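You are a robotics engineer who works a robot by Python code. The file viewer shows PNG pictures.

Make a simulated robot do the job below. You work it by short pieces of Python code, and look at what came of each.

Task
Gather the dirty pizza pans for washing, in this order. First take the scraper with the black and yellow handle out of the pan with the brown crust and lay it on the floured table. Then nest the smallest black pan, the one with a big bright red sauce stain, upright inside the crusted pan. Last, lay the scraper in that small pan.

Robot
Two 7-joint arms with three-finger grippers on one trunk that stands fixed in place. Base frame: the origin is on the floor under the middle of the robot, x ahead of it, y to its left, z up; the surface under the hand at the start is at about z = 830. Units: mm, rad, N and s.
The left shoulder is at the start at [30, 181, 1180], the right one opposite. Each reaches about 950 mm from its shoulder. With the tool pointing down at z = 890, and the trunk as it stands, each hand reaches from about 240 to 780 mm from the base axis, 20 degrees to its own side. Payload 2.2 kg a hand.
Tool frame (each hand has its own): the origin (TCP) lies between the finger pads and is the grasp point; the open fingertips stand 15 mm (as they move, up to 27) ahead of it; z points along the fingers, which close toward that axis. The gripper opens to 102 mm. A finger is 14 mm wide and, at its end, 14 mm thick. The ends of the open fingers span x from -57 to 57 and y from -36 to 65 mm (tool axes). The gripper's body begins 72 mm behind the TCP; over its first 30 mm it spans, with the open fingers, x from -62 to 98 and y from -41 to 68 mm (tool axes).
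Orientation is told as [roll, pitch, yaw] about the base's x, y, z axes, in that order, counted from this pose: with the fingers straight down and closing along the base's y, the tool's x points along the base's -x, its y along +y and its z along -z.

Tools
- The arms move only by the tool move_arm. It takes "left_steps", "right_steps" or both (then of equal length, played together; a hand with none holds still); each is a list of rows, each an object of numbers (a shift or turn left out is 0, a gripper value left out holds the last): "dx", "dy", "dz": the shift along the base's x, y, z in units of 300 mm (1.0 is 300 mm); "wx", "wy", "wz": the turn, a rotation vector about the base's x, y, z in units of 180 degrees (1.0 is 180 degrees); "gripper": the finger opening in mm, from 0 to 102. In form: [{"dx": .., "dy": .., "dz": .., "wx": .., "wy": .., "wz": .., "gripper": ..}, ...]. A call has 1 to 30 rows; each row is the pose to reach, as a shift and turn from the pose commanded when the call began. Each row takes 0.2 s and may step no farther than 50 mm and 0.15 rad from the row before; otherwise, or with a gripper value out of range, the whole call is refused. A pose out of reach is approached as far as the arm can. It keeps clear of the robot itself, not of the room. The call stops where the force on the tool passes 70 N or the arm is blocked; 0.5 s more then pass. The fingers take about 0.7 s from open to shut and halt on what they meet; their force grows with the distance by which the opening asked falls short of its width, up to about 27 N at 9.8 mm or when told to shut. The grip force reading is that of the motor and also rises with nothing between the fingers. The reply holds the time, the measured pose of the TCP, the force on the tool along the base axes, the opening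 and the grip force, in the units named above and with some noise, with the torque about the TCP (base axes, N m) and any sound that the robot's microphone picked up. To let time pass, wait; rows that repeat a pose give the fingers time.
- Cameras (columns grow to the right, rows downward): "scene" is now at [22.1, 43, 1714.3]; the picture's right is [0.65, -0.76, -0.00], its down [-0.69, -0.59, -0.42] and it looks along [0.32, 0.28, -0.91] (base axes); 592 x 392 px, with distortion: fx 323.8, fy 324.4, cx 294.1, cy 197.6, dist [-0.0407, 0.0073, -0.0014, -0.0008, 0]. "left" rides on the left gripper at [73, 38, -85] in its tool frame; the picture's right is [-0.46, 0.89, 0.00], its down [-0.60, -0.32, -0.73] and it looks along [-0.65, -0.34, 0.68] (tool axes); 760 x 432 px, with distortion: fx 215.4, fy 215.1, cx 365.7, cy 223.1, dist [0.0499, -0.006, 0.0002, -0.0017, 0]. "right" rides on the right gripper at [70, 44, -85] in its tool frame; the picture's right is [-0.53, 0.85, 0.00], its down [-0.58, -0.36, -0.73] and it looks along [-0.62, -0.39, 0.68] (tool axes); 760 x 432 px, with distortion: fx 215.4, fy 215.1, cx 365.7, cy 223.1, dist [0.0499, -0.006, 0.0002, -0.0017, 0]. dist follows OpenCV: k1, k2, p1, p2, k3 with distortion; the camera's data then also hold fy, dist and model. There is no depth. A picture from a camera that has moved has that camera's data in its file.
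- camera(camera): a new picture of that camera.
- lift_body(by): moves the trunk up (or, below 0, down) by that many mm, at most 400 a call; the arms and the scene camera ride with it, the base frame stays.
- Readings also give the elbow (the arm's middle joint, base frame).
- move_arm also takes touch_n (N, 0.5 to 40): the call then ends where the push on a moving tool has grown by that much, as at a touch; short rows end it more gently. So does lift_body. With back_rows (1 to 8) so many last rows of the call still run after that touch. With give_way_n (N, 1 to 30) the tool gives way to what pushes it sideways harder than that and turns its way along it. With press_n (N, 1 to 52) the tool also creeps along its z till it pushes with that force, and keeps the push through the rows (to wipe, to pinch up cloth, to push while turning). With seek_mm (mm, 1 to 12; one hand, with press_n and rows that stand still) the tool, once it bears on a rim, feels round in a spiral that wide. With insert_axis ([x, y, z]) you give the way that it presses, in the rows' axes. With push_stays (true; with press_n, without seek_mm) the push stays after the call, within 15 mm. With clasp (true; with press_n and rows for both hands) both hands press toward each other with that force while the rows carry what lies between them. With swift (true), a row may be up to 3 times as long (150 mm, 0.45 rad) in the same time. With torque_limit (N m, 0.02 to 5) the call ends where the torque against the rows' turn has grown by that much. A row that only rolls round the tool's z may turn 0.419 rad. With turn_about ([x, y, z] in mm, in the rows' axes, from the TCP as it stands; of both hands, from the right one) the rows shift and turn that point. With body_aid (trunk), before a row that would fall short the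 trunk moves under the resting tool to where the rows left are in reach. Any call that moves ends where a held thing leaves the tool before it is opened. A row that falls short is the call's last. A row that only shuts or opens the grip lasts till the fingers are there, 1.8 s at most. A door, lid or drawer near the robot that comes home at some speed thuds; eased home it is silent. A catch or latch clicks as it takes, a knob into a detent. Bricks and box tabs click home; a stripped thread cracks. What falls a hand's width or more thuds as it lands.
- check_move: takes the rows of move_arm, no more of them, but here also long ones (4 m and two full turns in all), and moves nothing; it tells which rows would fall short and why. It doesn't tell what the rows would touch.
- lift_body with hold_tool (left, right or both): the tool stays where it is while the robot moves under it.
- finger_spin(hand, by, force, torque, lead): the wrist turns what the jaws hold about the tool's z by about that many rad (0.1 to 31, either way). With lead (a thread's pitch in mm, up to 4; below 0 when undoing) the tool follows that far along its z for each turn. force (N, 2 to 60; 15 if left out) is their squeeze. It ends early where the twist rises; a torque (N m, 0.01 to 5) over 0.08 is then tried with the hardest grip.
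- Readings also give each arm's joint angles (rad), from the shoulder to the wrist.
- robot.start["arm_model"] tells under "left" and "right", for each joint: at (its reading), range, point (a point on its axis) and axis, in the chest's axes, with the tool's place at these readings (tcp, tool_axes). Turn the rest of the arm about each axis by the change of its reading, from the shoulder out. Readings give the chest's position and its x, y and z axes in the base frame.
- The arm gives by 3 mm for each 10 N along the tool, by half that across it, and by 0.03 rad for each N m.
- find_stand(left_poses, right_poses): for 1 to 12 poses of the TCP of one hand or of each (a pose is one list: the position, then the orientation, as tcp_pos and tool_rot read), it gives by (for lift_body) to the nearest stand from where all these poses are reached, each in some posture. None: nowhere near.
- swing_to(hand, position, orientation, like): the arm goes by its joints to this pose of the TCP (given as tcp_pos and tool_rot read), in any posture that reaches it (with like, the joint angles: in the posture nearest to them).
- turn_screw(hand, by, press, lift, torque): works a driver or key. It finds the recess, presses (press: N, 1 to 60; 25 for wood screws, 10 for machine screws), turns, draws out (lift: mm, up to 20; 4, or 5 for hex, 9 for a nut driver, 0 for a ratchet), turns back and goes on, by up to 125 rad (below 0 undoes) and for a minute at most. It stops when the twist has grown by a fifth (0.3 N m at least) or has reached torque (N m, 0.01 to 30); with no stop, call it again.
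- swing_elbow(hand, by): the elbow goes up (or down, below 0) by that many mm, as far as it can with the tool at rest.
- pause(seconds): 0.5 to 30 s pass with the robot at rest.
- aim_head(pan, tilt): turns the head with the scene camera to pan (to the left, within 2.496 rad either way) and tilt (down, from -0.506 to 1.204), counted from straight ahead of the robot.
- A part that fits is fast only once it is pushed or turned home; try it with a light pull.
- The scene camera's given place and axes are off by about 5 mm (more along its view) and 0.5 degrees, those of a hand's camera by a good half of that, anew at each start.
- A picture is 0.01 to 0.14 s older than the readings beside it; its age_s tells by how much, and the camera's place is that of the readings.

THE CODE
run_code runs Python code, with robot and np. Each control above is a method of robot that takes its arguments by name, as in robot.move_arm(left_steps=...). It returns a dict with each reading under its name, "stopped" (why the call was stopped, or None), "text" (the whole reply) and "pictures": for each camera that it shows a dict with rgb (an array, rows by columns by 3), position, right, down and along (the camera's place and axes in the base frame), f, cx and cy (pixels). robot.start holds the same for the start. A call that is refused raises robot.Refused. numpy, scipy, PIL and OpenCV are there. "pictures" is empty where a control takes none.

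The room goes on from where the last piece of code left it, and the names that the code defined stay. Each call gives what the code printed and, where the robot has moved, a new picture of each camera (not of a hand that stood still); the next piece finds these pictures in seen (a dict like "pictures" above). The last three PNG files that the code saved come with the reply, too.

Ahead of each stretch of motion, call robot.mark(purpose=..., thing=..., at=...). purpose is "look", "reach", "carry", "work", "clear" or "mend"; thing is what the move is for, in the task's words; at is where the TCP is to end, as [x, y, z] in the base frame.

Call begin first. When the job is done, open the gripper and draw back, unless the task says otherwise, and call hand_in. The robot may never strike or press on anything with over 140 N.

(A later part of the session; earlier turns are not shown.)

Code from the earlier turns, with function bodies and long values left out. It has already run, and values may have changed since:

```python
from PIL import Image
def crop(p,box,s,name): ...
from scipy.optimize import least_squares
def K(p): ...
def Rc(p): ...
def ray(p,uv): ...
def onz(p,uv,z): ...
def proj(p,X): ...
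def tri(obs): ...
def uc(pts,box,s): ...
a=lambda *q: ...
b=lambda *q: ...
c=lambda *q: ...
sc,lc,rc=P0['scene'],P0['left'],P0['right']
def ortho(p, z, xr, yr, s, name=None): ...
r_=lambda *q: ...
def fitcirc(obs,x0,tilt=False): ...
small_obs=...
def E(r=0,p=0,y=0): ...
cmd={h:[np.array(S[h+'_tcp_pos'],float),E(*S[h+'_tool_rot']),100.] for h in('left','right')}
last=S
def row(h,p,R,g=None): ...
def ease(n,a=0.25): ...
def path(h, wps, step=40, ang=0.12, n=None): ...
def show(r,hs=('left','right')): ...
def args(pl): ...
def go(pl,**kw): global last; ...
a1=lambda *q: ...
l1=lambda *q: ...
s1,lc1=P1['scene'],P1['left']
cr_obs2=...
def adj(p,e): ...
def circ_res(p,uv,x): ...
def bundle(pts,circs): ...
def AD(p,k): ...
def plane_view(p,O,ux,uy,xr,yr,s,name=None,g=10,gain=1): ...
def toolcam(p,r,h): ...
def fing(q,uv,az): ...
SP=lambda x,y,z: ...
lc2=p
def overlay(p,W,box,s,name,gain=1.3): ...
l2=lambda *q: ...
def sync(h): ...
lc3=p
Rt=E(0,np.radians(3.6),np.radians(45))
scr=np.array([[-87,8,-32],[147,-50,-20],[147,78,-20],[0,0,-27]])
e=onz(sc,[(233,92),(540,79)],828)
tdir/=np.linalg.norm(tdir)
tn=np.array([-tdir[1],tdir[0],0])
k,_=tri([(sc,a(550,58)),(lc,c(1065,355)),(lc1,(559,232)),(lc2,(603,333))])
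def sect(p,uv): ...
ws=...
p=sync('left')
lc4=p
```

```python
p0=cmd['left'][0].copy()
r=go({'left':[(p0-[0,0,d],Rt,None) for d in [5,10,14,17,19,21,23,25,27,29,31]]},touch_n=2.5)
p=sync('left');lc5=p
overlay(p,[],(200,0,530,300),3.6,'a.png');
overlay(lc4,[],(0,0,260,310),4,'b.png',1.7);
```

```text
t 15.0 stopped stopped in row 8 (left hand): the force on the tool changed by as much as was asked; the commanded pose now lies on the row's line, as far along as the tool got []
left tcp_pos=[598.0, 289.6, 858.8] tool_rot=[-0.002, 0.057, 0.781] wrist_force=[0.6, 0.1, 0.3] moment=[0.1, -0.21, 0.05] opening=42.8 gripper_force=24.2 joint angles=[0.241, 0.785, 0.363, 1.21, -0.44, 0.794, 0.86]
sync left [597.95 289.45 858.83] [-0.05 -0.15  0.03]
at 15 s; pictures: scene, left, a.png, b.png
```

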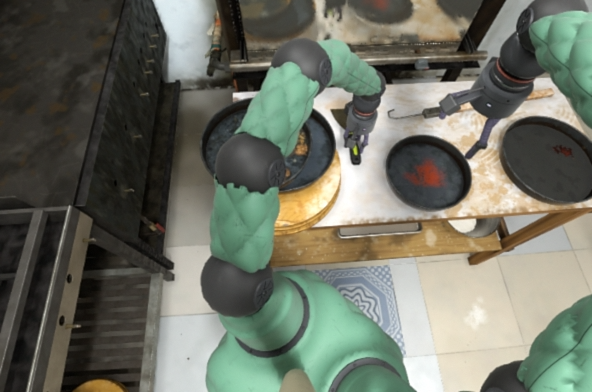

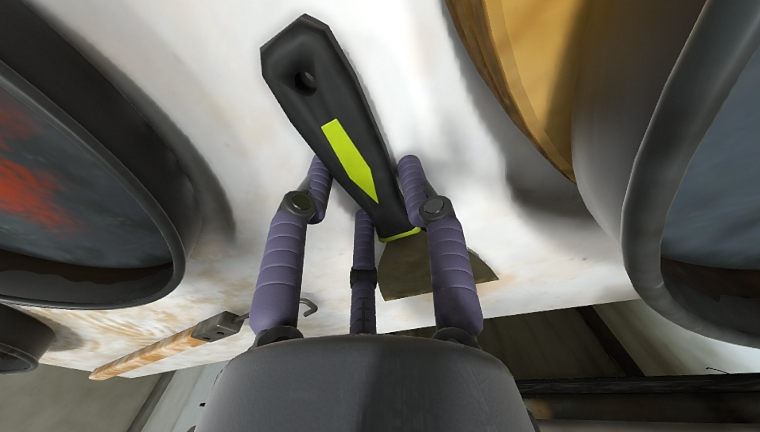

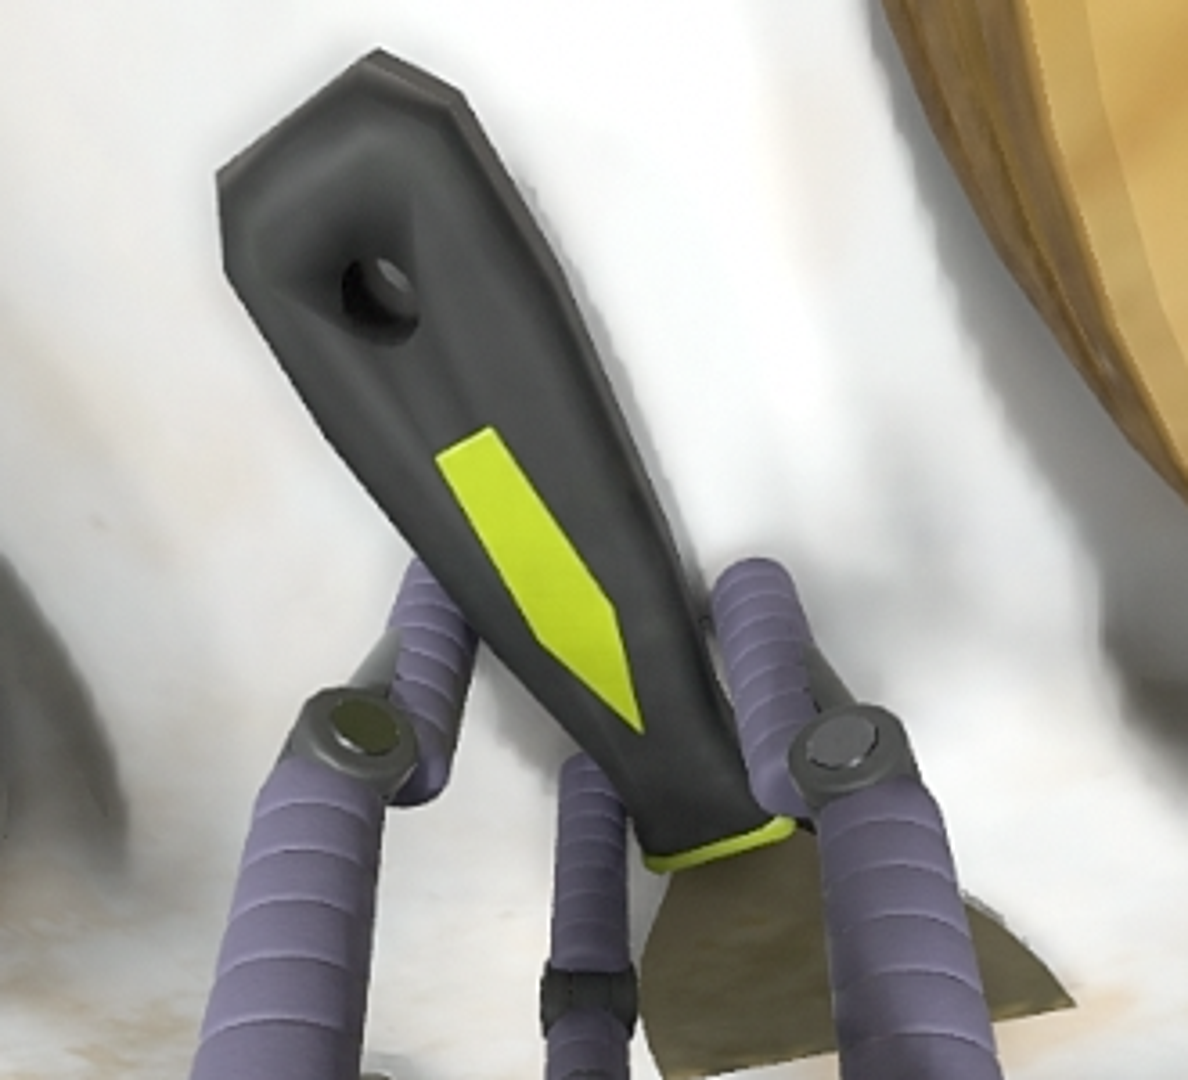

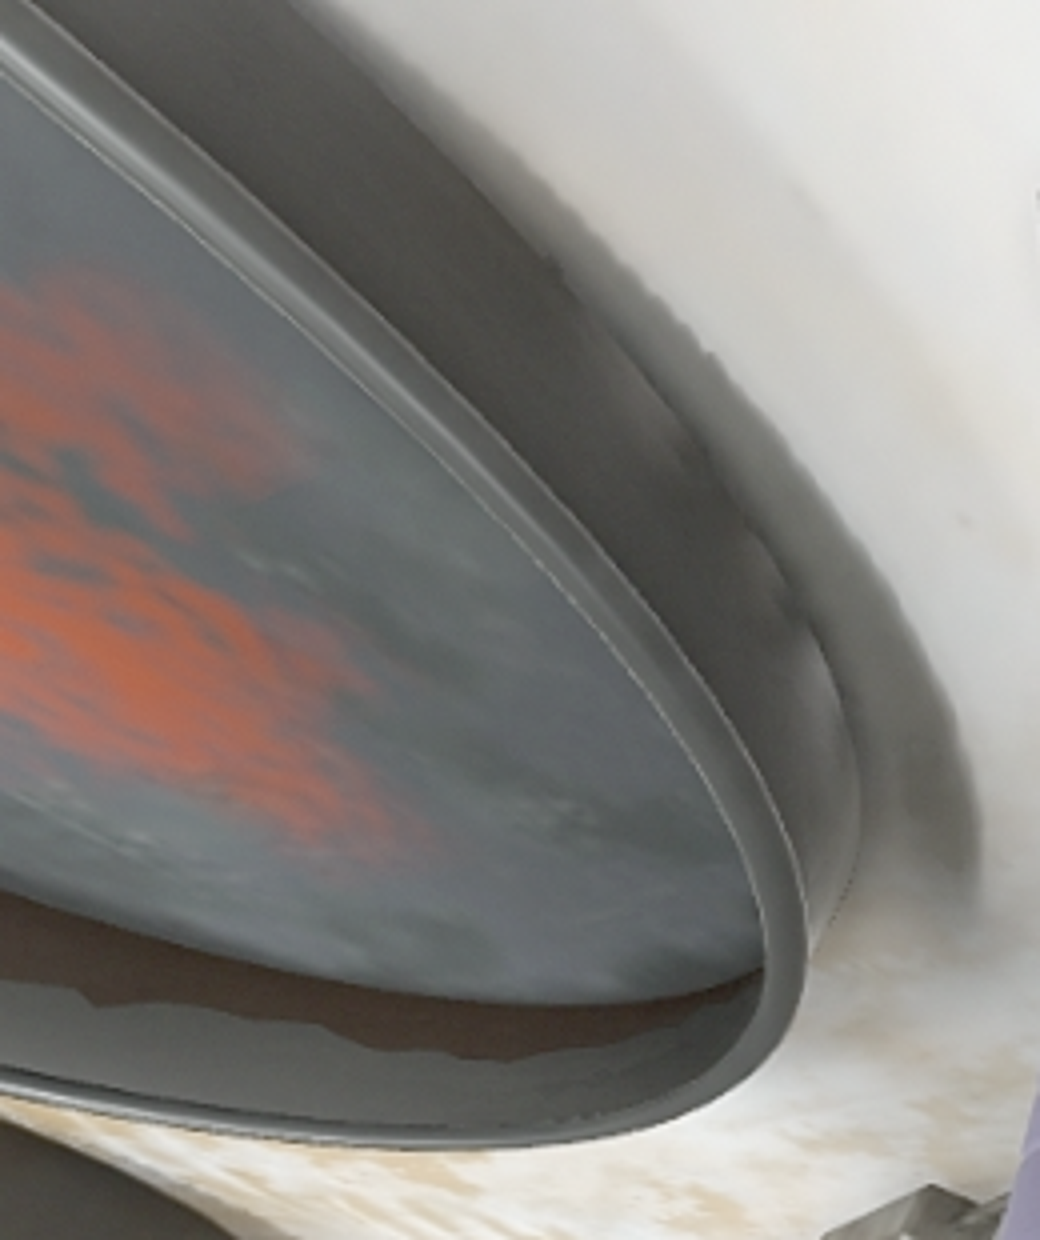

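```python
T_lay=cmd['left'][0].copy();R_lay=Rt
l4=lambda *q: uc(q,(0,0),4)
rim4=l4((60,90),(200,215),(350,350),(480,475),(600,605),(700,730),(765,850),(785,950),(765,1035),(690,1095),(590,1128),(450,1140),(300,1132),(150,1110),(20,1085))
rimr=r_((490,95),(598,122),(681,203),(720,330),(706,458),(558,654),(479,694),(390,707),(292,684),(203,612),(154,489),(159,381),(213,248),(293,162),(392,109))
print(fitcirc([(lc4,rim4),(rc,rimr)],[655,58,862,128]))
print(fitcirc([(lc4,rim4),(rc,rimr),small_obs[2],(AD(sc,'scene'),small_obs[0][1])],[655,58,862,128]))
bot=l4((320,25),(450,155),(560,275),(700,455),(800,610),(850,730),(855,860))
fl=l4((20,895),(200,950),(400,992),(560,1005),(700,990))
for cc in([655,58],[652,61]):
    print('outer bottom',np.linalg.norm(onz(lc4,bot,831)[:,:2]-cc,axis=1),'floor',np.linalg.norm(onz(lc4,fl,833)[:,:2]-cc,axis=1))
l3=l2
rim3=l3((30,530),(130,455),(260,395),(640,357),(760,375),(900,420),(1040,485),(1160,565))
rim2=l2((380,325),(250,385),(130,480),(55,600),(32,720),(55,860),(110,970),(680,303),(800,328),(930,380),(1060,462),(1150,560))
print(fitcirc([(lc3,rim3),(lc3,np.array([(173,215),(182,265),(215,308),(574,250),(563,295),(530,333)])),(lc2,rim2),(lc2,np.array([(546,225),(535,265),(505,300)])),cr_obs2[2],cr_obs2[1]],[352,475,948,158]))
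fl3=l3((60,740),(95,600),(180,500),(300,432),(700,392),(850,432),(1000,510),(1130,635),(1185,760),(90,870),(180,1000))
print(fitcirc([(lc3,fl3),(lc2,l2((140,660),(190,530),(300,415),(420,358),(720,350),(860,400),(1000,495),(1100,630),(1128,760),(1100,880))),(lc,c((270,30),(340,130),(430,205),(510,245),(600,253),(700,232),(800,168),(890,95),(950,25)))],[352,475,916,148]))
for ang0,ang1 in[(90,135),(100,130),(110,135),(115,115),(120,140)]:
    out=[]
    for cen,an,z in[((654,58),ang0,862),((352,475),ang1,950),((352,475),ang1,1010)]:
        u=np.array([np.cos(np.radians(an)),np.sin(np.radians(an))])
        out.append((list(np.array(cen)+127*u)+[z,0,0,np.radians(an-90)],list(np.array(cen)-127*u)+[z,0,0,np.radians(an-90)]))
    print(ang0,ang1,robot.find_stand(left_poses=[[float(v) for v in o[0]] for o in out],right_poses=[[float(v) for v in o[1]] for o in out])['text'])
```

```text
(array([648.89,  61.15, 863.62, 126.85]), array([-3.07, -3.22, -2.69, -1.93, -1.11,  0.31,  1.06,  1.09,  1.5 ,  0.57,  0.61,  0.39, -0.34, -2.17, -3.25,  0.95,  1.74,  1.47,  0.91,  1.45,
        0.3 ,  1.15,  0.5 , -0.23,  0.35,  0.64,  0.21,  0.94,  0.95,  0.93]))
(array([651.99,  59.44, 861.59, 128.35]), array([-3.49, -3.79, -3.42, -2.83, -2.18, -0.92, -0.33, -0.39,  0.05, -0.7 , -0.31, -0.03, -0.27, -1.68, -2.41,  2.81,  3.48,  2.77,  1.39,  0.89,
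       -2.49, -2.23, -3.14, -3.62, -2.11, -0.49,  0.07,  1.8 ,  2.38,  2.69, 11.74,  9.91,  3.25, -0.47,  4.9 ,  5.1 , -0.68, -4.31, -3.7 , -6.78,
       -4.08,  1.53,  2.1 ,  2.1 ,  3.57,  4.69,  1.94, -0.39, -0.16, -1.08, -4.73, -5.94]))
outer bottom [127.82 127.95 128.   127.43 127.73 127.52 125.69] floor [101.77 104.74 108.75 112.89 117.79]
outer bottom [123.58 123.73 123.84 123.46 124.11 124.38 123.5 ] floor [105.75 108.25 111.35 114.38 117.95]
(array([351.18, 472.91, 945.12, 158.45]), array([ -1.27,  -1.38,  -1.29,  -1.63,  -1.64,  -2.18,  -2.15,  -1.66,   0.35,   2.48,   2.28,   0.25,   0.99,   1.3 ,  -0.21,  -0.96,  -0.99,
        -1.07,  -1.4 ,  -1.19,   0.61,  -0.27,  -0.38,  -0.61,  -0.3 ,  -0.57,   2.11,   1.82,  -0.82,   1.11,   1.22,   1.38,   1.36,   2.06,
         1.93,   2.94,  -0.18,  -0.43,  -0.45,  -0.11,   2.69,   4.15,   4.12,   2.33,  -3.64,  -8.49, -10.43,   0.6 ,   0.2 ,  -1.87,  -2.04,
        -0.4 ,   0.43,   1.61,   2.35,   4.63,   2.69]))
(array([351.46, 474.45, 907.71, 149.84]), array([ 2.57,  3.21,  2.08,  0.19, -2.18, -2.19, -1.71, -0.51, -0.1 , -0.65, -6.62,  3.13,  1.93,  1.53,  0.63, -1.83, -2.58, -2.17, -0.44,  0.81,
        0.61, -1.06, -0.17, -1.4 , -0.25, -0.7 ,  1.07, -0.13,  3.31,  3.63]))
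90 135 by: None
100 130 by: None
110 135 by: None
115 115 by: None
120 140 by: None
at 15 s; pictures: scene
```

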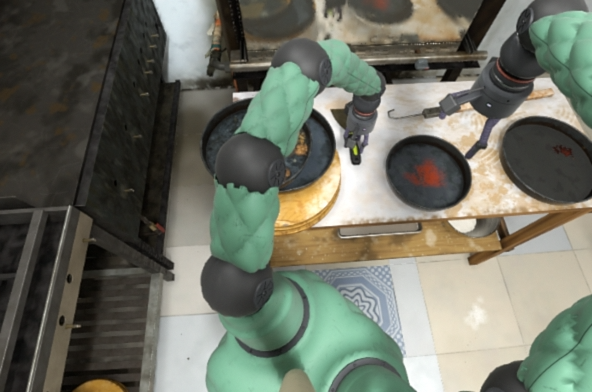

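```python
def fs(h,p,yaw,r=0,pt=0):
    return robot.find_stand(**{h+'_poses':[[float(v) for v in list(p)+[r,pt,np.radians(yaw)]]]})['text']
for h,p_,y in[('left',(654,185,862),0),('left',(610,177,862),20),('left',(262,565,950),45),('right',(654,-69,862),0),('right',(697,-61,862),20),('right',(442,385,950),45),('right',(442,385,950),-135),('right',(405,360,950),25),('right',(352,348,950),0),('right',(442,385,1010),45),('right',(405,360,1010),25),('right',(500,250,1010),25)]:
    print(h,p_,y,fs(h,p_,y))
print(robot.check_move(right_steps=[row('right',(654,-69,862),E()),row('right',(654,-69,1010),E()),row('right',(550,200,1010),E(y=0.4)),row('right',(442,385,1010),E(y=0.78)),row('right',(442,385,950),E(y=0.78))])['text'])
```

```text
left (654, 185, 862) 0 by: 0.0
left (610, 177, 862) 20 by: 0.0
left (262, 565, 950) 45 by: 0.0
right (654, -69, 862) 0 by: -100.0
right (697, -61, 862) 20 by: 0.0
right (442, 385, 950) 45 by: None
right (442, 385, 950) -135 by: None
right (405, 360, 950) 25 by: 0.0
right (352, 348, 950) 0 by: 0.0
right (442, 385, 1010) 45 by: None
right (405, 360, 1010) 25 by: 100.0
right (500, 250, 1010) 25 by: None
right hand would fall short: row 4, 5 (row 4: the arm would meet the other arm; short by 209.0 mm and 0.367 rad; the last pose is in reach with the trunk moved by 50.0 mm; with body_aid the robot looks for a place from which the rows are in reach)
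at 15 s; pictures: scene
```

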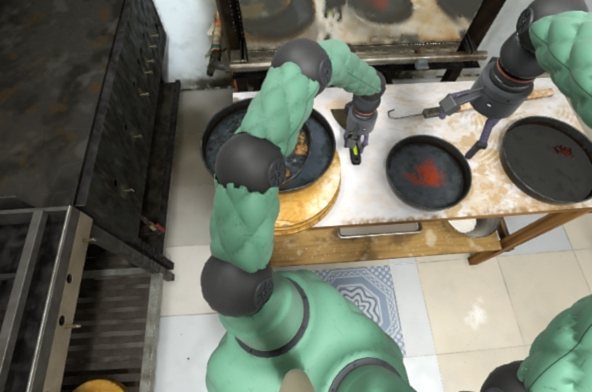

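```python
def two(cen,an,z,yl=0,yr=0,rad=127):
    u=np.array([np.cos(np.radians(an)),np.sin(np.radians(an))])
    return (np.r_[np.array(cen)+rad*u,z],E(y=np.radians(an-90+yl)),None),(np.r_[np.array(cen)-rad*u,z],E(y=np.radians(an-90+yr)),None)
for a0,a1_,yl,yr in[(90,135,0,0),(105,135,0,0),(115,135,0,0),(115,115,0,0),(105,135,60,0),(105,135,0,60),(105,135,0,-60),(105,145,60,0),(105,125,60,0)]:
    W=[two((653,59),a0,950,yl,yr),two((653,59),a0,862,yl,yr),two((653,59),a0,1010,yl,yr),two((540,270),(a0+a1_)/2,1020,yl,yr),two((352,475),a1_,1010,yl,yr),two((352,475),a1_,950,yl,yr)]
    print(a0,a1_,yl,yr,robot.check_move(**args({'left':[w[0] for w in W],'right':[w[1] for w in W]}))['text'])
```

```text
90 135 0 0 every row is in reach
105 135 0 0 every row is in reach
115 135 0 0 every row is in reach
115 115 0 0 every row is in reach
105 135 60 0 every row is in reach
105 135 0 60 every row is in reach
105 135 0 -60 every row is in reach
105 145 60 0 every row is in reach
105 125 60 0 every row is in reach
at 15 s; pictures: scene
```

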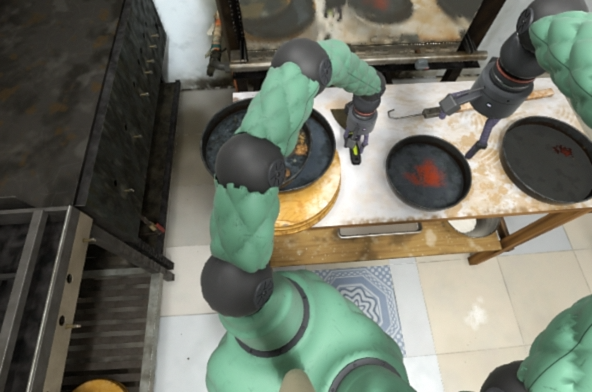

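```python
robot.mark(purpose='clear',thing='scraper',at=(T_lay+[0,0,55]).tolist())
sh=E(y=np.radians(45)).apply([0,-1.5,0])
ws=[(T_lay,Rt,56),(T_lay,Rt,66),(T_lay+sh+[0,0,3],Rt,66),(T_lay+sh+[0,0,14],Rt,66),(T_lay+sh+[0,0,34],Rt,66),(T_lay+sh+[1,-4,55],Rt,66)]
r=go({'left':ws});lc6=sync('left');sync('right')
A0=105;cen=np.array([652.,59.5])
wl,wr=two(cen,A0,918,rad=127)
u=np.array([np.cos(np.radians(A0)),np.sin(np.radians(A0)),0])
pr=path('right',[(wr[0]-6*u+[-25,15,90],E(y=np.radians(12)),58),(wr[0]-6*u,wr[1],52)],step=40)
pl_=path('left',[(0.5*(cmd['left'][0]+wl[0])+[0,0,18],E(0,0.03,np.radians(30)),60),(wl[0]-6*u,wl[1],52)],n=len(pr))
robot.mark(purpose='reach',thing='smallest black pan with the red sauce stain',at=[float(wl[0][0]),float(wl[0][1]),866])
r=go({'left':pl_,'right':pr})
lc7=sync('left');rc7=sync('right')
```

```text
t 17.2 stopped None []
left tcp_pos=[599.3, 285.9, 912.2] tool_rot=[0.004, 0.067, 0.788] wrist_force=[-0.5, 0.3, 0.4] moment=[0.01, 0.0, 0.01] opening=63.8 gripper_force=0.0 joint angles=[0.204, 0.709, 0.339, 1.237, -0.407, 0.885, 0.855]
sync left [599.22 285.92 912.88] [-0.79  1.53 -0.95]
sync right [ 539.32   41.54 1202.05] [ 0.42  0.64 -0.75]
t 20.6 stopped None []
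left tcp_pos=[622.6, 175.2, 919.4] tool_rot=[0.004, 0.008, 0.265] wrist_force=[1.0, -1.3, 0.1] moment=[-0.01, 0.0, 0.02] opening=50.9 gripper_force=0.1 joint angles=[0.003, 0.764, 0.347, 1.223, -0.469, 0.866, 0.581]
right tcp_pos=[686.2, -74.3, 917.7] tool_rot=[-0.004, 0.001, 0.262] wrist_force=[0.4, 1.6, 0.0] moment=[-0.03, 0.02, 0.0] opening=49.1 gripper_force=0.0 joint angles=[-0.141, 1.107, 0.124, 0.974, -0.414, 1.023, 0.112]
sync left [622.93 174.75 919.63] [ 2.24 -1.63  1.63]
sync right [686.01 -73.61 918.35] [-0.42 -4.64  0.35]
at 21 s; pictures: scene, right, left
```

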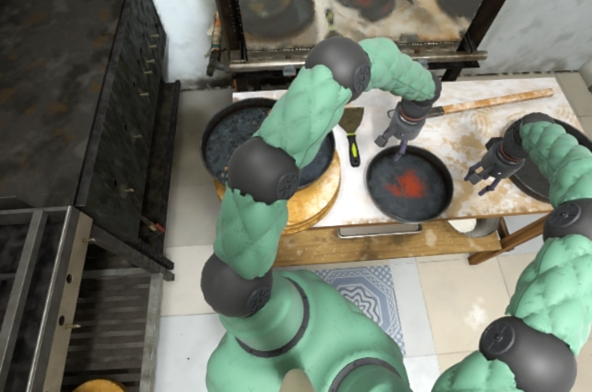

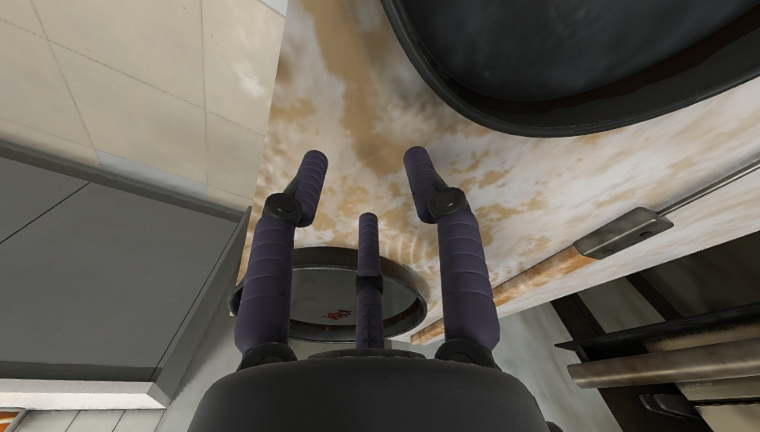

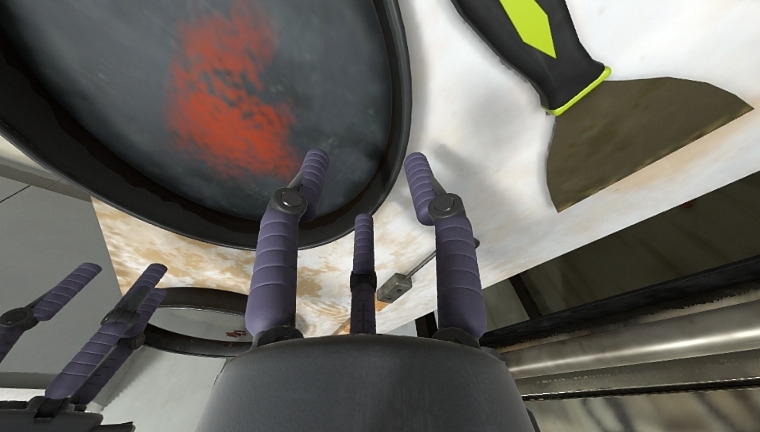

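```python
print(last['text'])
s7=robot.camera(camera='scene')['pictures']['scene']
ring=lambda c,r,z,n=90:np.c_[c[0]+r*np.cos(np.linspace(0,2*np.pi,n)),c[1]+r*np.sin(np.linspace(0,2*np.pi,n)),np.full(n,z)]
def vis(p,W):
    Xc=(W-p['position'])@Rc(p).T;return W[(Xc[:,2]>0)&((Xc[:,0]**2+Xc[:,1]**2)<4.5*Xc[:,2]**2)]
overlay(lc6,vis(lc6,ring(cen,127,862)),(0,0,760,432),1.6,'a.png')
overlay(s7,ring(cen,127,862),(300,80,520,250),5,'b.png',1)
lc7b=robot.camera(camera='left')['pictures']['left'];print(np.abs(lc7b['rgb'].astype(float)-lc7['rgb']).mean())
i1=overlay(lc7,[],(0,0,440,270),2.8,None,1.7);i2=overlay(rc7,[],(320,0,760,160),2.8,None,1.7)
Image.fromarray(np.vstack([i1,i2])).save('c.png')
```

```text
time_s: 20.6
left_tcp_pos: [622.6, 175.2, 919.4]
left_tool_rot: [0.004, 0.008, 0.265]
left_wrist_force: [1.0, -1.3, 0.1]
left_moment: [-0.01, 0.0, 0.02]
left_opening: 50.9
left_gripper_force: 0.1
left_joint angles: [0.003, 0.764, 0.347, 1.223, -0.469, 0.866, 0.581]
left_elbow: [344.7, 246.3, 1353.5]
right_tcp_pos: [686.2, -74.3, 917.7]
right_tool_rot: [-0.004, 0.001, 0.262]
right_wrist_force: [0.4, 1.6, 0.0]
right_moment: [-0.03, 0.02, 0.0]
right_opening: 49.1
right_gripper_force: 0.0
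right_joint angles: [-0.141, 1.107, 0.124, 0.974, -0.414, 1.023, 0.112]
right_elbow: [381.8, -172.3, 1302.2]
left joints allow a turn about the tool's z of: [3.491, -2.443]
right joints allow a turn about the tool's z of: [2.793, -2.967]
trunk travel left (down, up): [-264.0, 276.0]
chest position: [4.5, 0.1, 1177.7]
chest axes: [[1.0, 0.0, -0.0043], [0.0, 1.0, -0.0004], [0.0043, 0.0004, 1.0]]
head pan, tilt: [0.712, 1.133]
4.264977257959714
at 21 s; pictures: a.png, b.png, c.png
```

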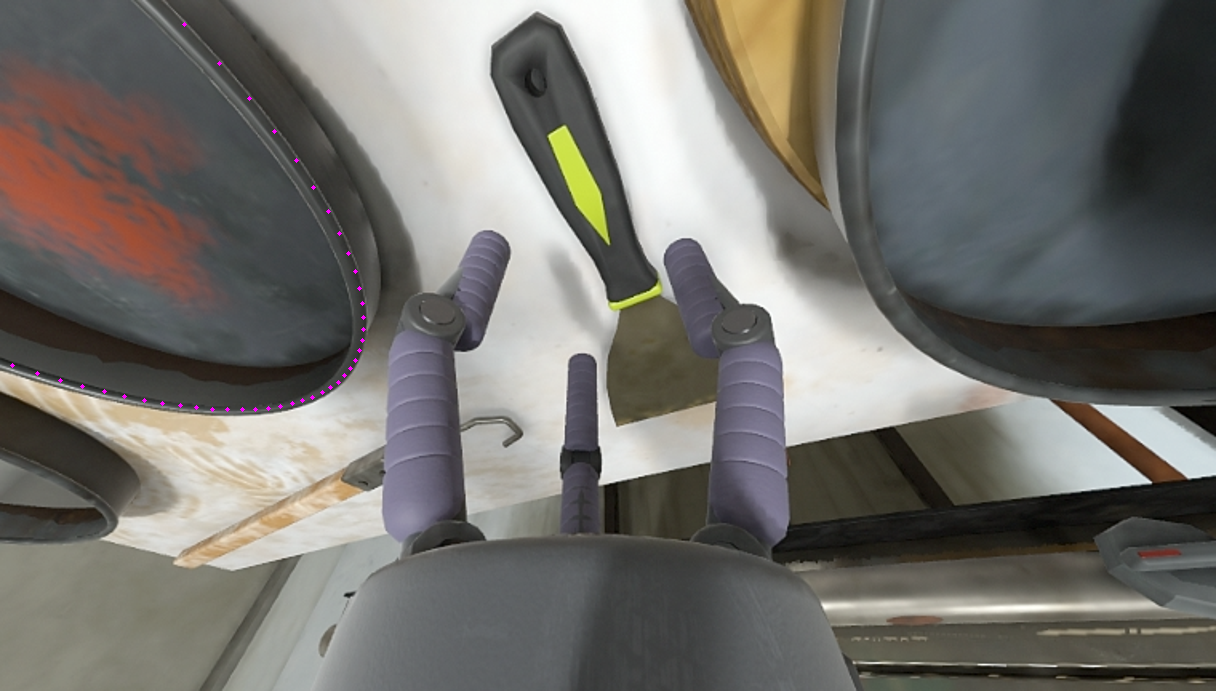

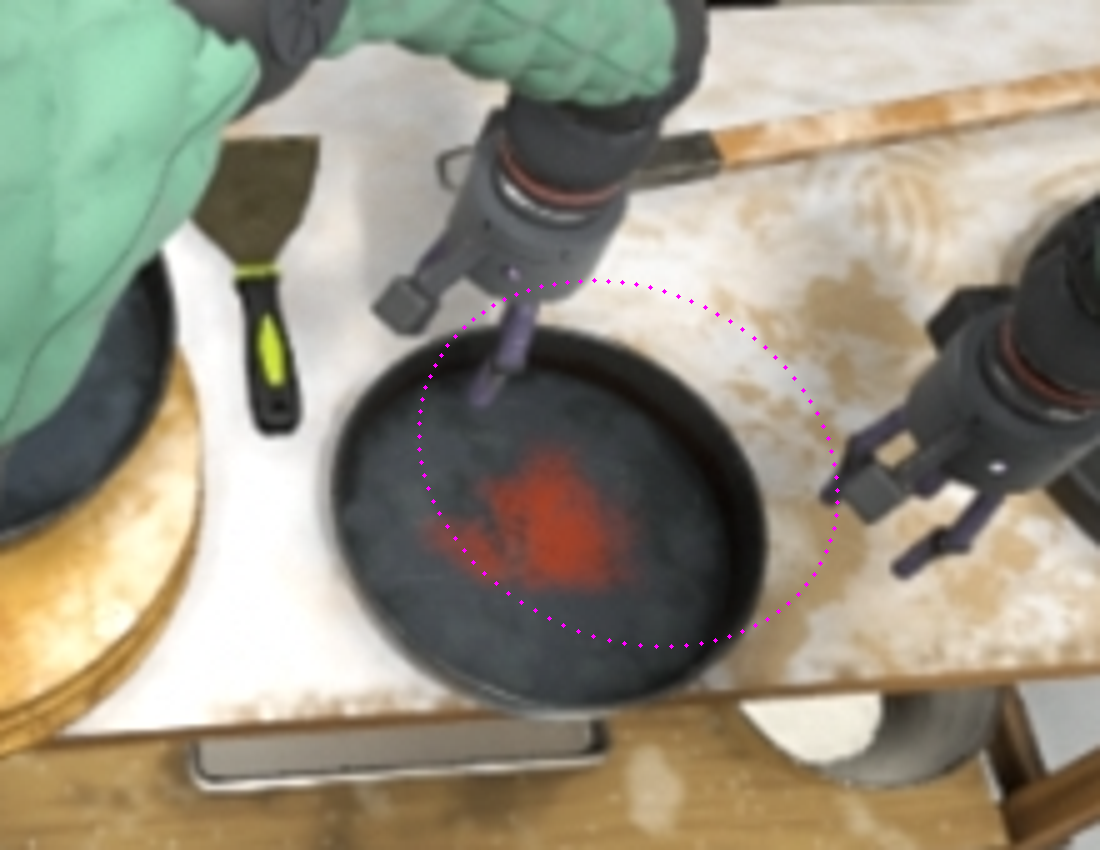

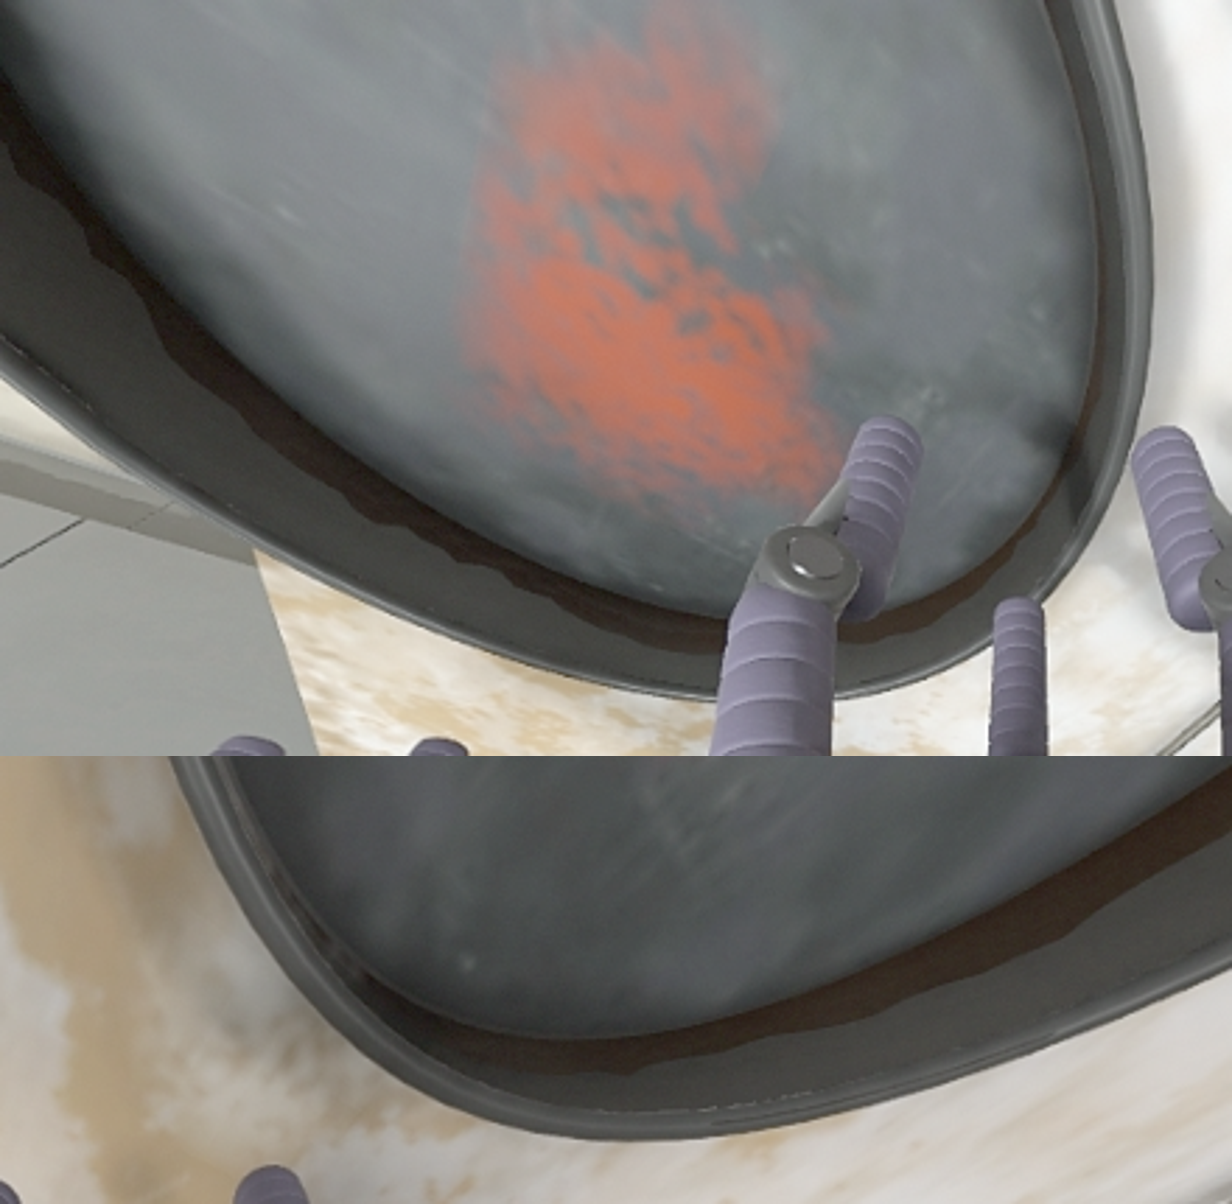

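```python
l7=lambda *q: uc(q,(0,0),2.8); r7=lambda *q: uc(np.array(q)-[0,756],(320,0),2.8); q7=lambda *q: uc(q,(300,80),5)
rl=l7((10,365),(100,440),(200,508),(300,566),(400,614),(500,651),(600,679),(700,693),(870,689),(960,658),(1070,560),(1112,470),(1137,350),(1139,240),(1124,120),(1095,10))
rr_=r7((200,770),(245,865),(310,970),(385,1050),(470,1100),(560,1121),(660,1126),(780,1116),(900,1089),(1020,1053),(1130,1011),(1220,972))
rs=q7((335,480),(355,410),(420,352),(520,327),(610,341),(700,395),(755,475),(765,550),(735,635),(660,692),(570,705),(480,680),(400,625),(350,550))
print(fitcirc([(lc7,rl),(rc7,rr_)],[590,80,862,128]))
print(fitcirc([(lc7,rl),(rc7,rr_),(AD(s7,'scene'),rs)],[590,80,862,128]))
def fit2(p,uv,z):
    W=onz(p,uv,z)[:,:2];r=least_squares(lambda x:np.linalg.norm(W-x[:2],axis=1)-x[2],[*W.mean(0),128]);return r.x,np.abs(r.fun).max()
for z in(858,862,866):
    print(z,fit2(lc7,rl,z),fit2(rc7,rr_,z),fit2(AD(s7,'scene'),rs,z))
# finger check of both cameras
q=toolcam(rc7,last,'right');print(q['position'],fing(q,[(416.5,155)],90),fing(q,[(315.5,159)],-30))
q=toolcam(lc7,last,'left');print(q['position'],fing(q,l7((1162,450)),90),fing(q,l7((890,440)),-30))
```

```text
(array([585.92,  82.18, 865.45, 124.35]), array([-2.04, -0.11,  0.64,  1.14,  1.11, -0.07, -0.75, -2.85, -0.66, -0.05, -0.52, -1.23, -0.75, -0.12,  0.38,  0.32,  1.59,  0.69,  0.12,  0.03,
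       -0.21, -1.15, -1.42, -0.46,  0.25,  1.48,  2.12,  2.51]))
(array([584.94,  80.62, 864.13, 126.06]), array([-3.41, -1.28, -0.3 ,  0.45,  0.7 , -0.19, -0.56, -2.37,  0.23,  0.89,  0.21, -0.75, -0.55, -0.14,  0.15, -0.08, -1.44, -2.16, -2.41, -2.06,
       -1.8 , -2.24, -1.98, -0.45,  0.73,  2.34,  3.27,  3.86,  0.55, -0.15, -3.12, -2.7 ,  0.21,  2.86,  3.72,  2.3 ,  2.76,  3.35,  2.67,  0.12,
       -0.54, -0.69]))
858 (array([587.44,  76.24, 130.84]), np.float64(2.299075801289831)) (array([576.34,  94.03, 139.75]), np.float64(0.728369580298363)) (array([589.1 ,  78.37, 127.78]), np.float64(1.9491230361978182))
862 (array([586.26,  79.37, 127.29]), np.float64(2.2367702169588597)) (array([577.18,  90.13, 135.92]), np.float64(0.7084005629728836)) (array([586.46,  78.2 , 127.18]), np.float64(1.9399907379206667))
866 (array([585.07,  82.49, 123.75]), np.float64(2.17446464177587)) (array([578.01,  86.23, 132.09]), np.float64(0.6884315660205402)) (array([583.81,  78.03, 126.58]), np.float64(1.9308584404333118))
[ 70.02  45.43 -86.31] [[35.55 26.86]] [[32.55 29.15]]
[ 72.61  36.96 -85.47] [[31.2  26.95]] [[33.03 25.23]]
at 21 s; pictures: none, as the robot has not moved
```

```python
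print(fitcirc([(lc7,rl),(AD(rc7,'right'),rr_),(AD(s7,'scene'),rs)],[590,80,862,128])[0])
A0=85;A1=128;cen=np.array([586.,79.5]);u=np.array([np.cos(np.radians(A0)),np.sin(np.radians(A0)),0])
W=[two(cen,A0,902),two(cen,A0,862),two(cen,A0,1010),two((510,280),(A0+A1)/2,1020),two((352,475),A1,1010),two((352,475),A1,945)]
ck=robot.check_move(**args({'left':[w[0] for w in W],'right':[w[1] for w in W]}))['text'];print(ck)
if ck.startswith('every'):
    wl,wr=W[0]
    pr=path('right',[(wr[0]-6*u+[14,-3,12],E(y=np.radians(-3)),None),(wr[0]-6*u,wr[1],None)],step=28)
    pl_=path('left',[(wl[0]-6*u+[4,-4,12],E(y=np.radians(-3)),None),(wl[0]-6*u,wl[1],None)],n=len(pr))
    robot.mark(purpose='reach',thing='smallest black pan with the red sauce stain',at=[float(wl[0][0]),float(wl[0][1]),866])
    r=go({'left':pl_,'right':pr})
    lc8=sync('left');rc8=sync('right')
    overlay(lc8,vis(lc8,ring(cen,126.5,863)),(0,0,500,300),2.5,'a.png',1.7);overlay(AD(rc8,'right'),vis(rc8,ring(cen,126.5,863)),(260,0,760,300),2.5,'b.png',1.7)
```

```text
[587.22  79.35 862.04 127.35]
every row is in reach
t 22.1 stopped None []
left tcp_pos=[596.3, 201.0, 899.9] tool_rot=[0.004, 0.007, -0.087] wrist_force=[-0.1, 0.1, -0.4] moment=[0.01, -0.03, -0.03] opening=50.9 gripper_force=0.1 joint angles=[0.058, 0.71, 0.379, 1.325, -0.517, 0.778, 0.236]
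right tcp_pos=[572.6, -50.0, 901.6] tool_rot=[0.0, 0.0, -0.086] wrist_force=[0.1, 0.2, -1.0] moment=[-0.05, -0.02, -0.02] opening=49.1 gripper_force=0.1 joint angles=[-0.194, 0.791, 0.358, 1.382, -0.515, 0.747, 0.686]
sync left [596.23 200.6  899.47] [-0.32  0.56 -2.53]
sync right [572.48 -50.02 901.25] [-1.93  2.97 -0.75]
at 22 s; pictures: scene, right, left, a.png, b.png
```

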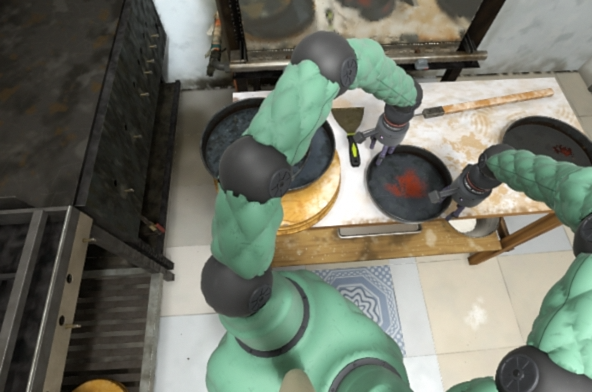

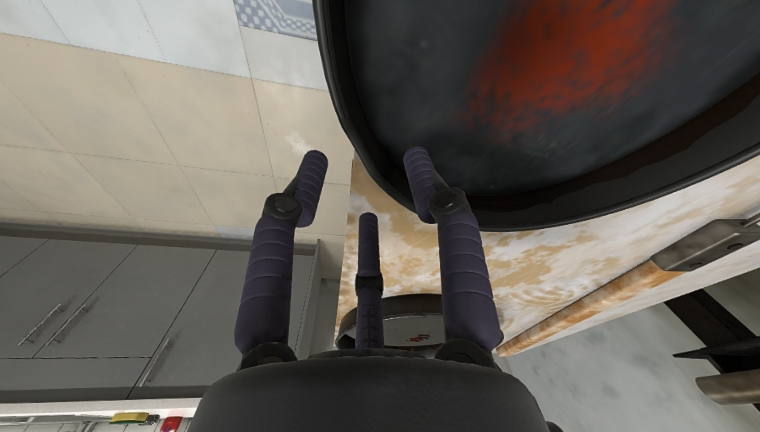

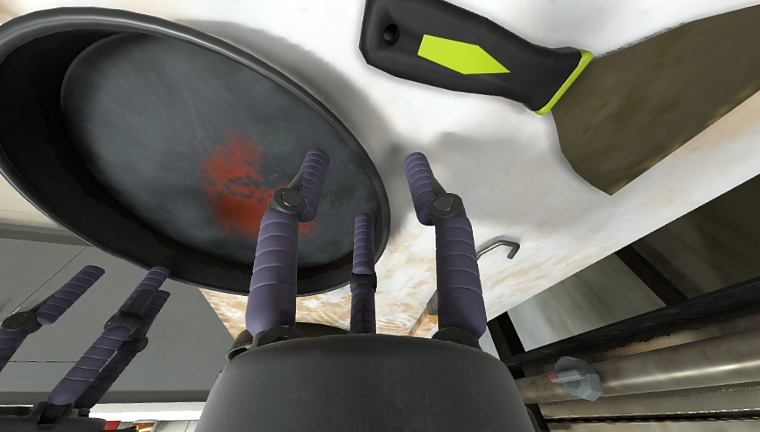

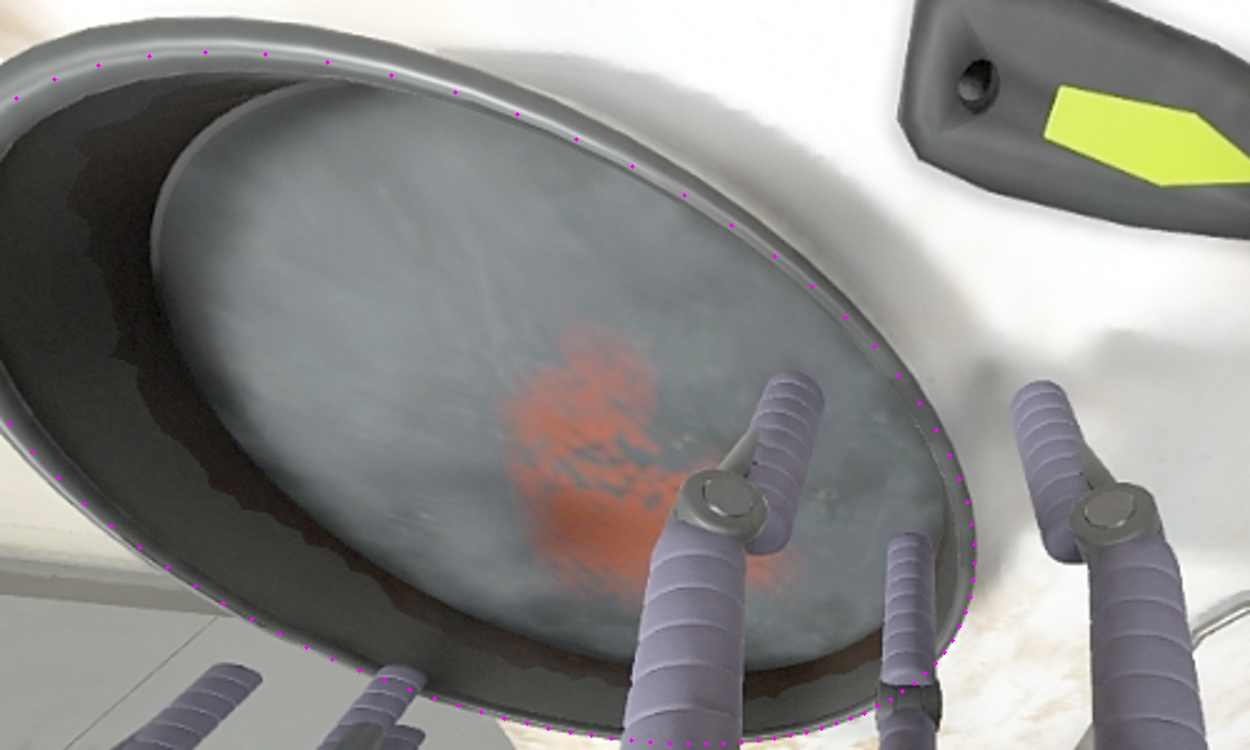

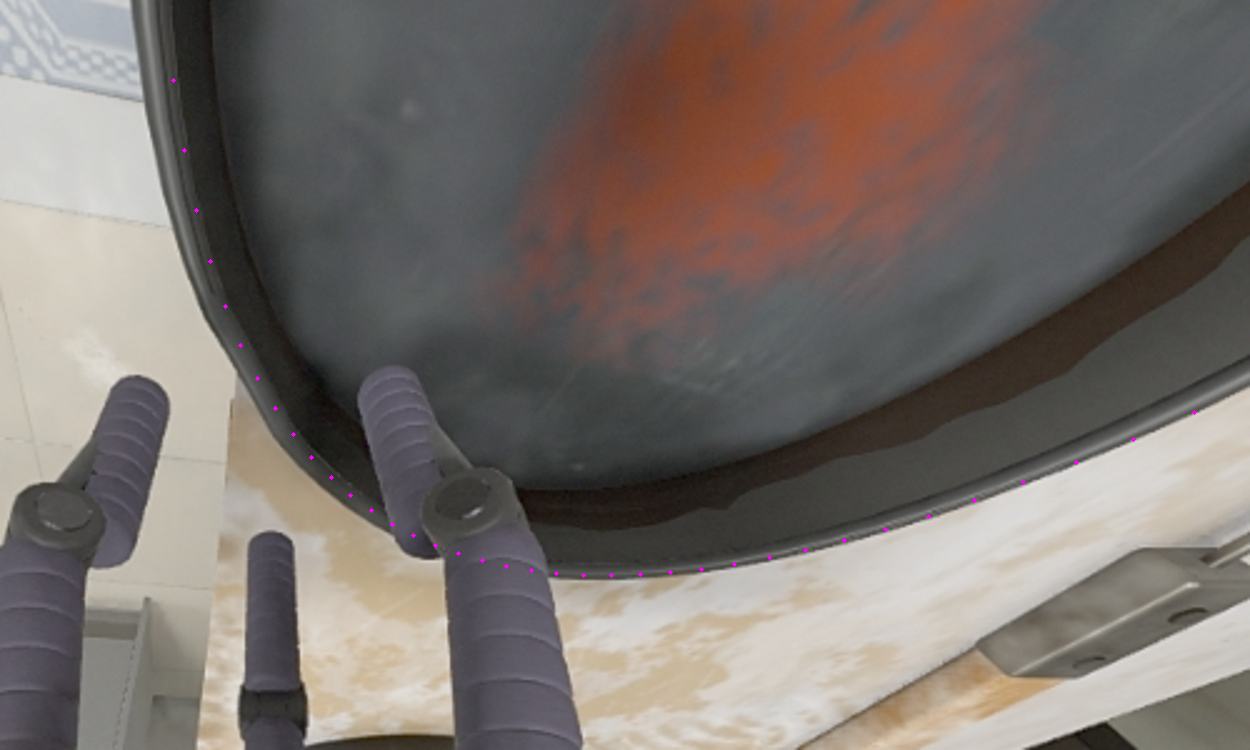

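```python
cen=np.array([586.,79.7]);c3=np.r_[cen,866];Rp=E(y=np.radians(A0-90))
pl_=path('left',[(c3+123*u,Rp,42)],n=5);pr=path('right',[(c3-129*u,Rp,42)],n=5)
r=go({'left':pl_,'right':pr})
if not r['stopped'] and max(np.linalg.norm(r['left_wrist_force']),np.linalg.norm(r['right_wrist_force']))<4:
    sync('left');sync('right')
    r=go({'left':[(c3+123*u,Rp,g) for g in(28,16,0,0)],'right':[(c3-129*u,Rp,g) for g in(28,16,0,0)]})
lc9=sync('left');rc9=sync('right')
overlay(lc9,[],(0,0,500,300),2.5,'a.png',1.7);overlay(rc9,[],(260,0,760,300),2.5,'b.png',1.7);
```

```text
t 23.5 stopped None []
left tcp_pos=[593.9, 202.1, 867.4] tool_rot=[0.008, 0.005, -0.087] wrist_force=[0.6, -0.5, -0.3] moment=[-0.02, 0.03, -0.01] opening=40.9 gripper_force=0.0 joint angles=[0.079, 0.759, 0.401, 1.299, -0.552, 0.731, 0.258]
right tcp_pos=[574.7, -49.6, 868.3] tool_rot=[-0.006, 0.001, -0.086] wrist_force=[-0.1, -0.6, 0.4] moment=[0.01, 0.02, -0.01] opening=41.1 gripper_force=0.1 joint angles=[-0.178, 0.853, 0.375, 1.34, -0.552, 0.712, 0.709]
sync left [594.28 201.91 866.97] [-2.44 -0.32  0.97]
sync right [574.82 -48.78 867.95] [0.06 0.03 1.95]
t 25.0 stopped None [('left_mean force', [-2.79, -11.64, 2.5]), ('right_mean force', [2.22, 12.8, -0.52])]
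left tcp_pos=[597.2, 198.8, 867.5] tool_rot=[-0.035, 0.002, -0.098] wrist_force=[-3.2, -11.1, 3.0] moment=[-1.1, -0.08, -0.42] opening=10.4 gripper_force=27.3 joint angles=[0.087, 0.768, 0.389, 1.295, -0.492, 0.723, 0.192]
right tcp_pos=[576.9, -46.8, 867.1] tool_rot=[0.03, -0.01, -0.077] wrist_force=[2.6, 13.6, 0.1] moment=[0.94, -0.3, 0.25] opening=9.5 gripper_force=26.6 joint angles=[-0.169, 0.85, 0.377, 1.349, -0.525, 0.674, 0.675]
sync left [597.19 198.21 867.32] [ 0.47 -4.02  1.32]
sync right [575.83 -45.58 866.91] [1.07 3.23 0.91]
at 25 s; pictures: scene, right, left, a.png, b.png
```

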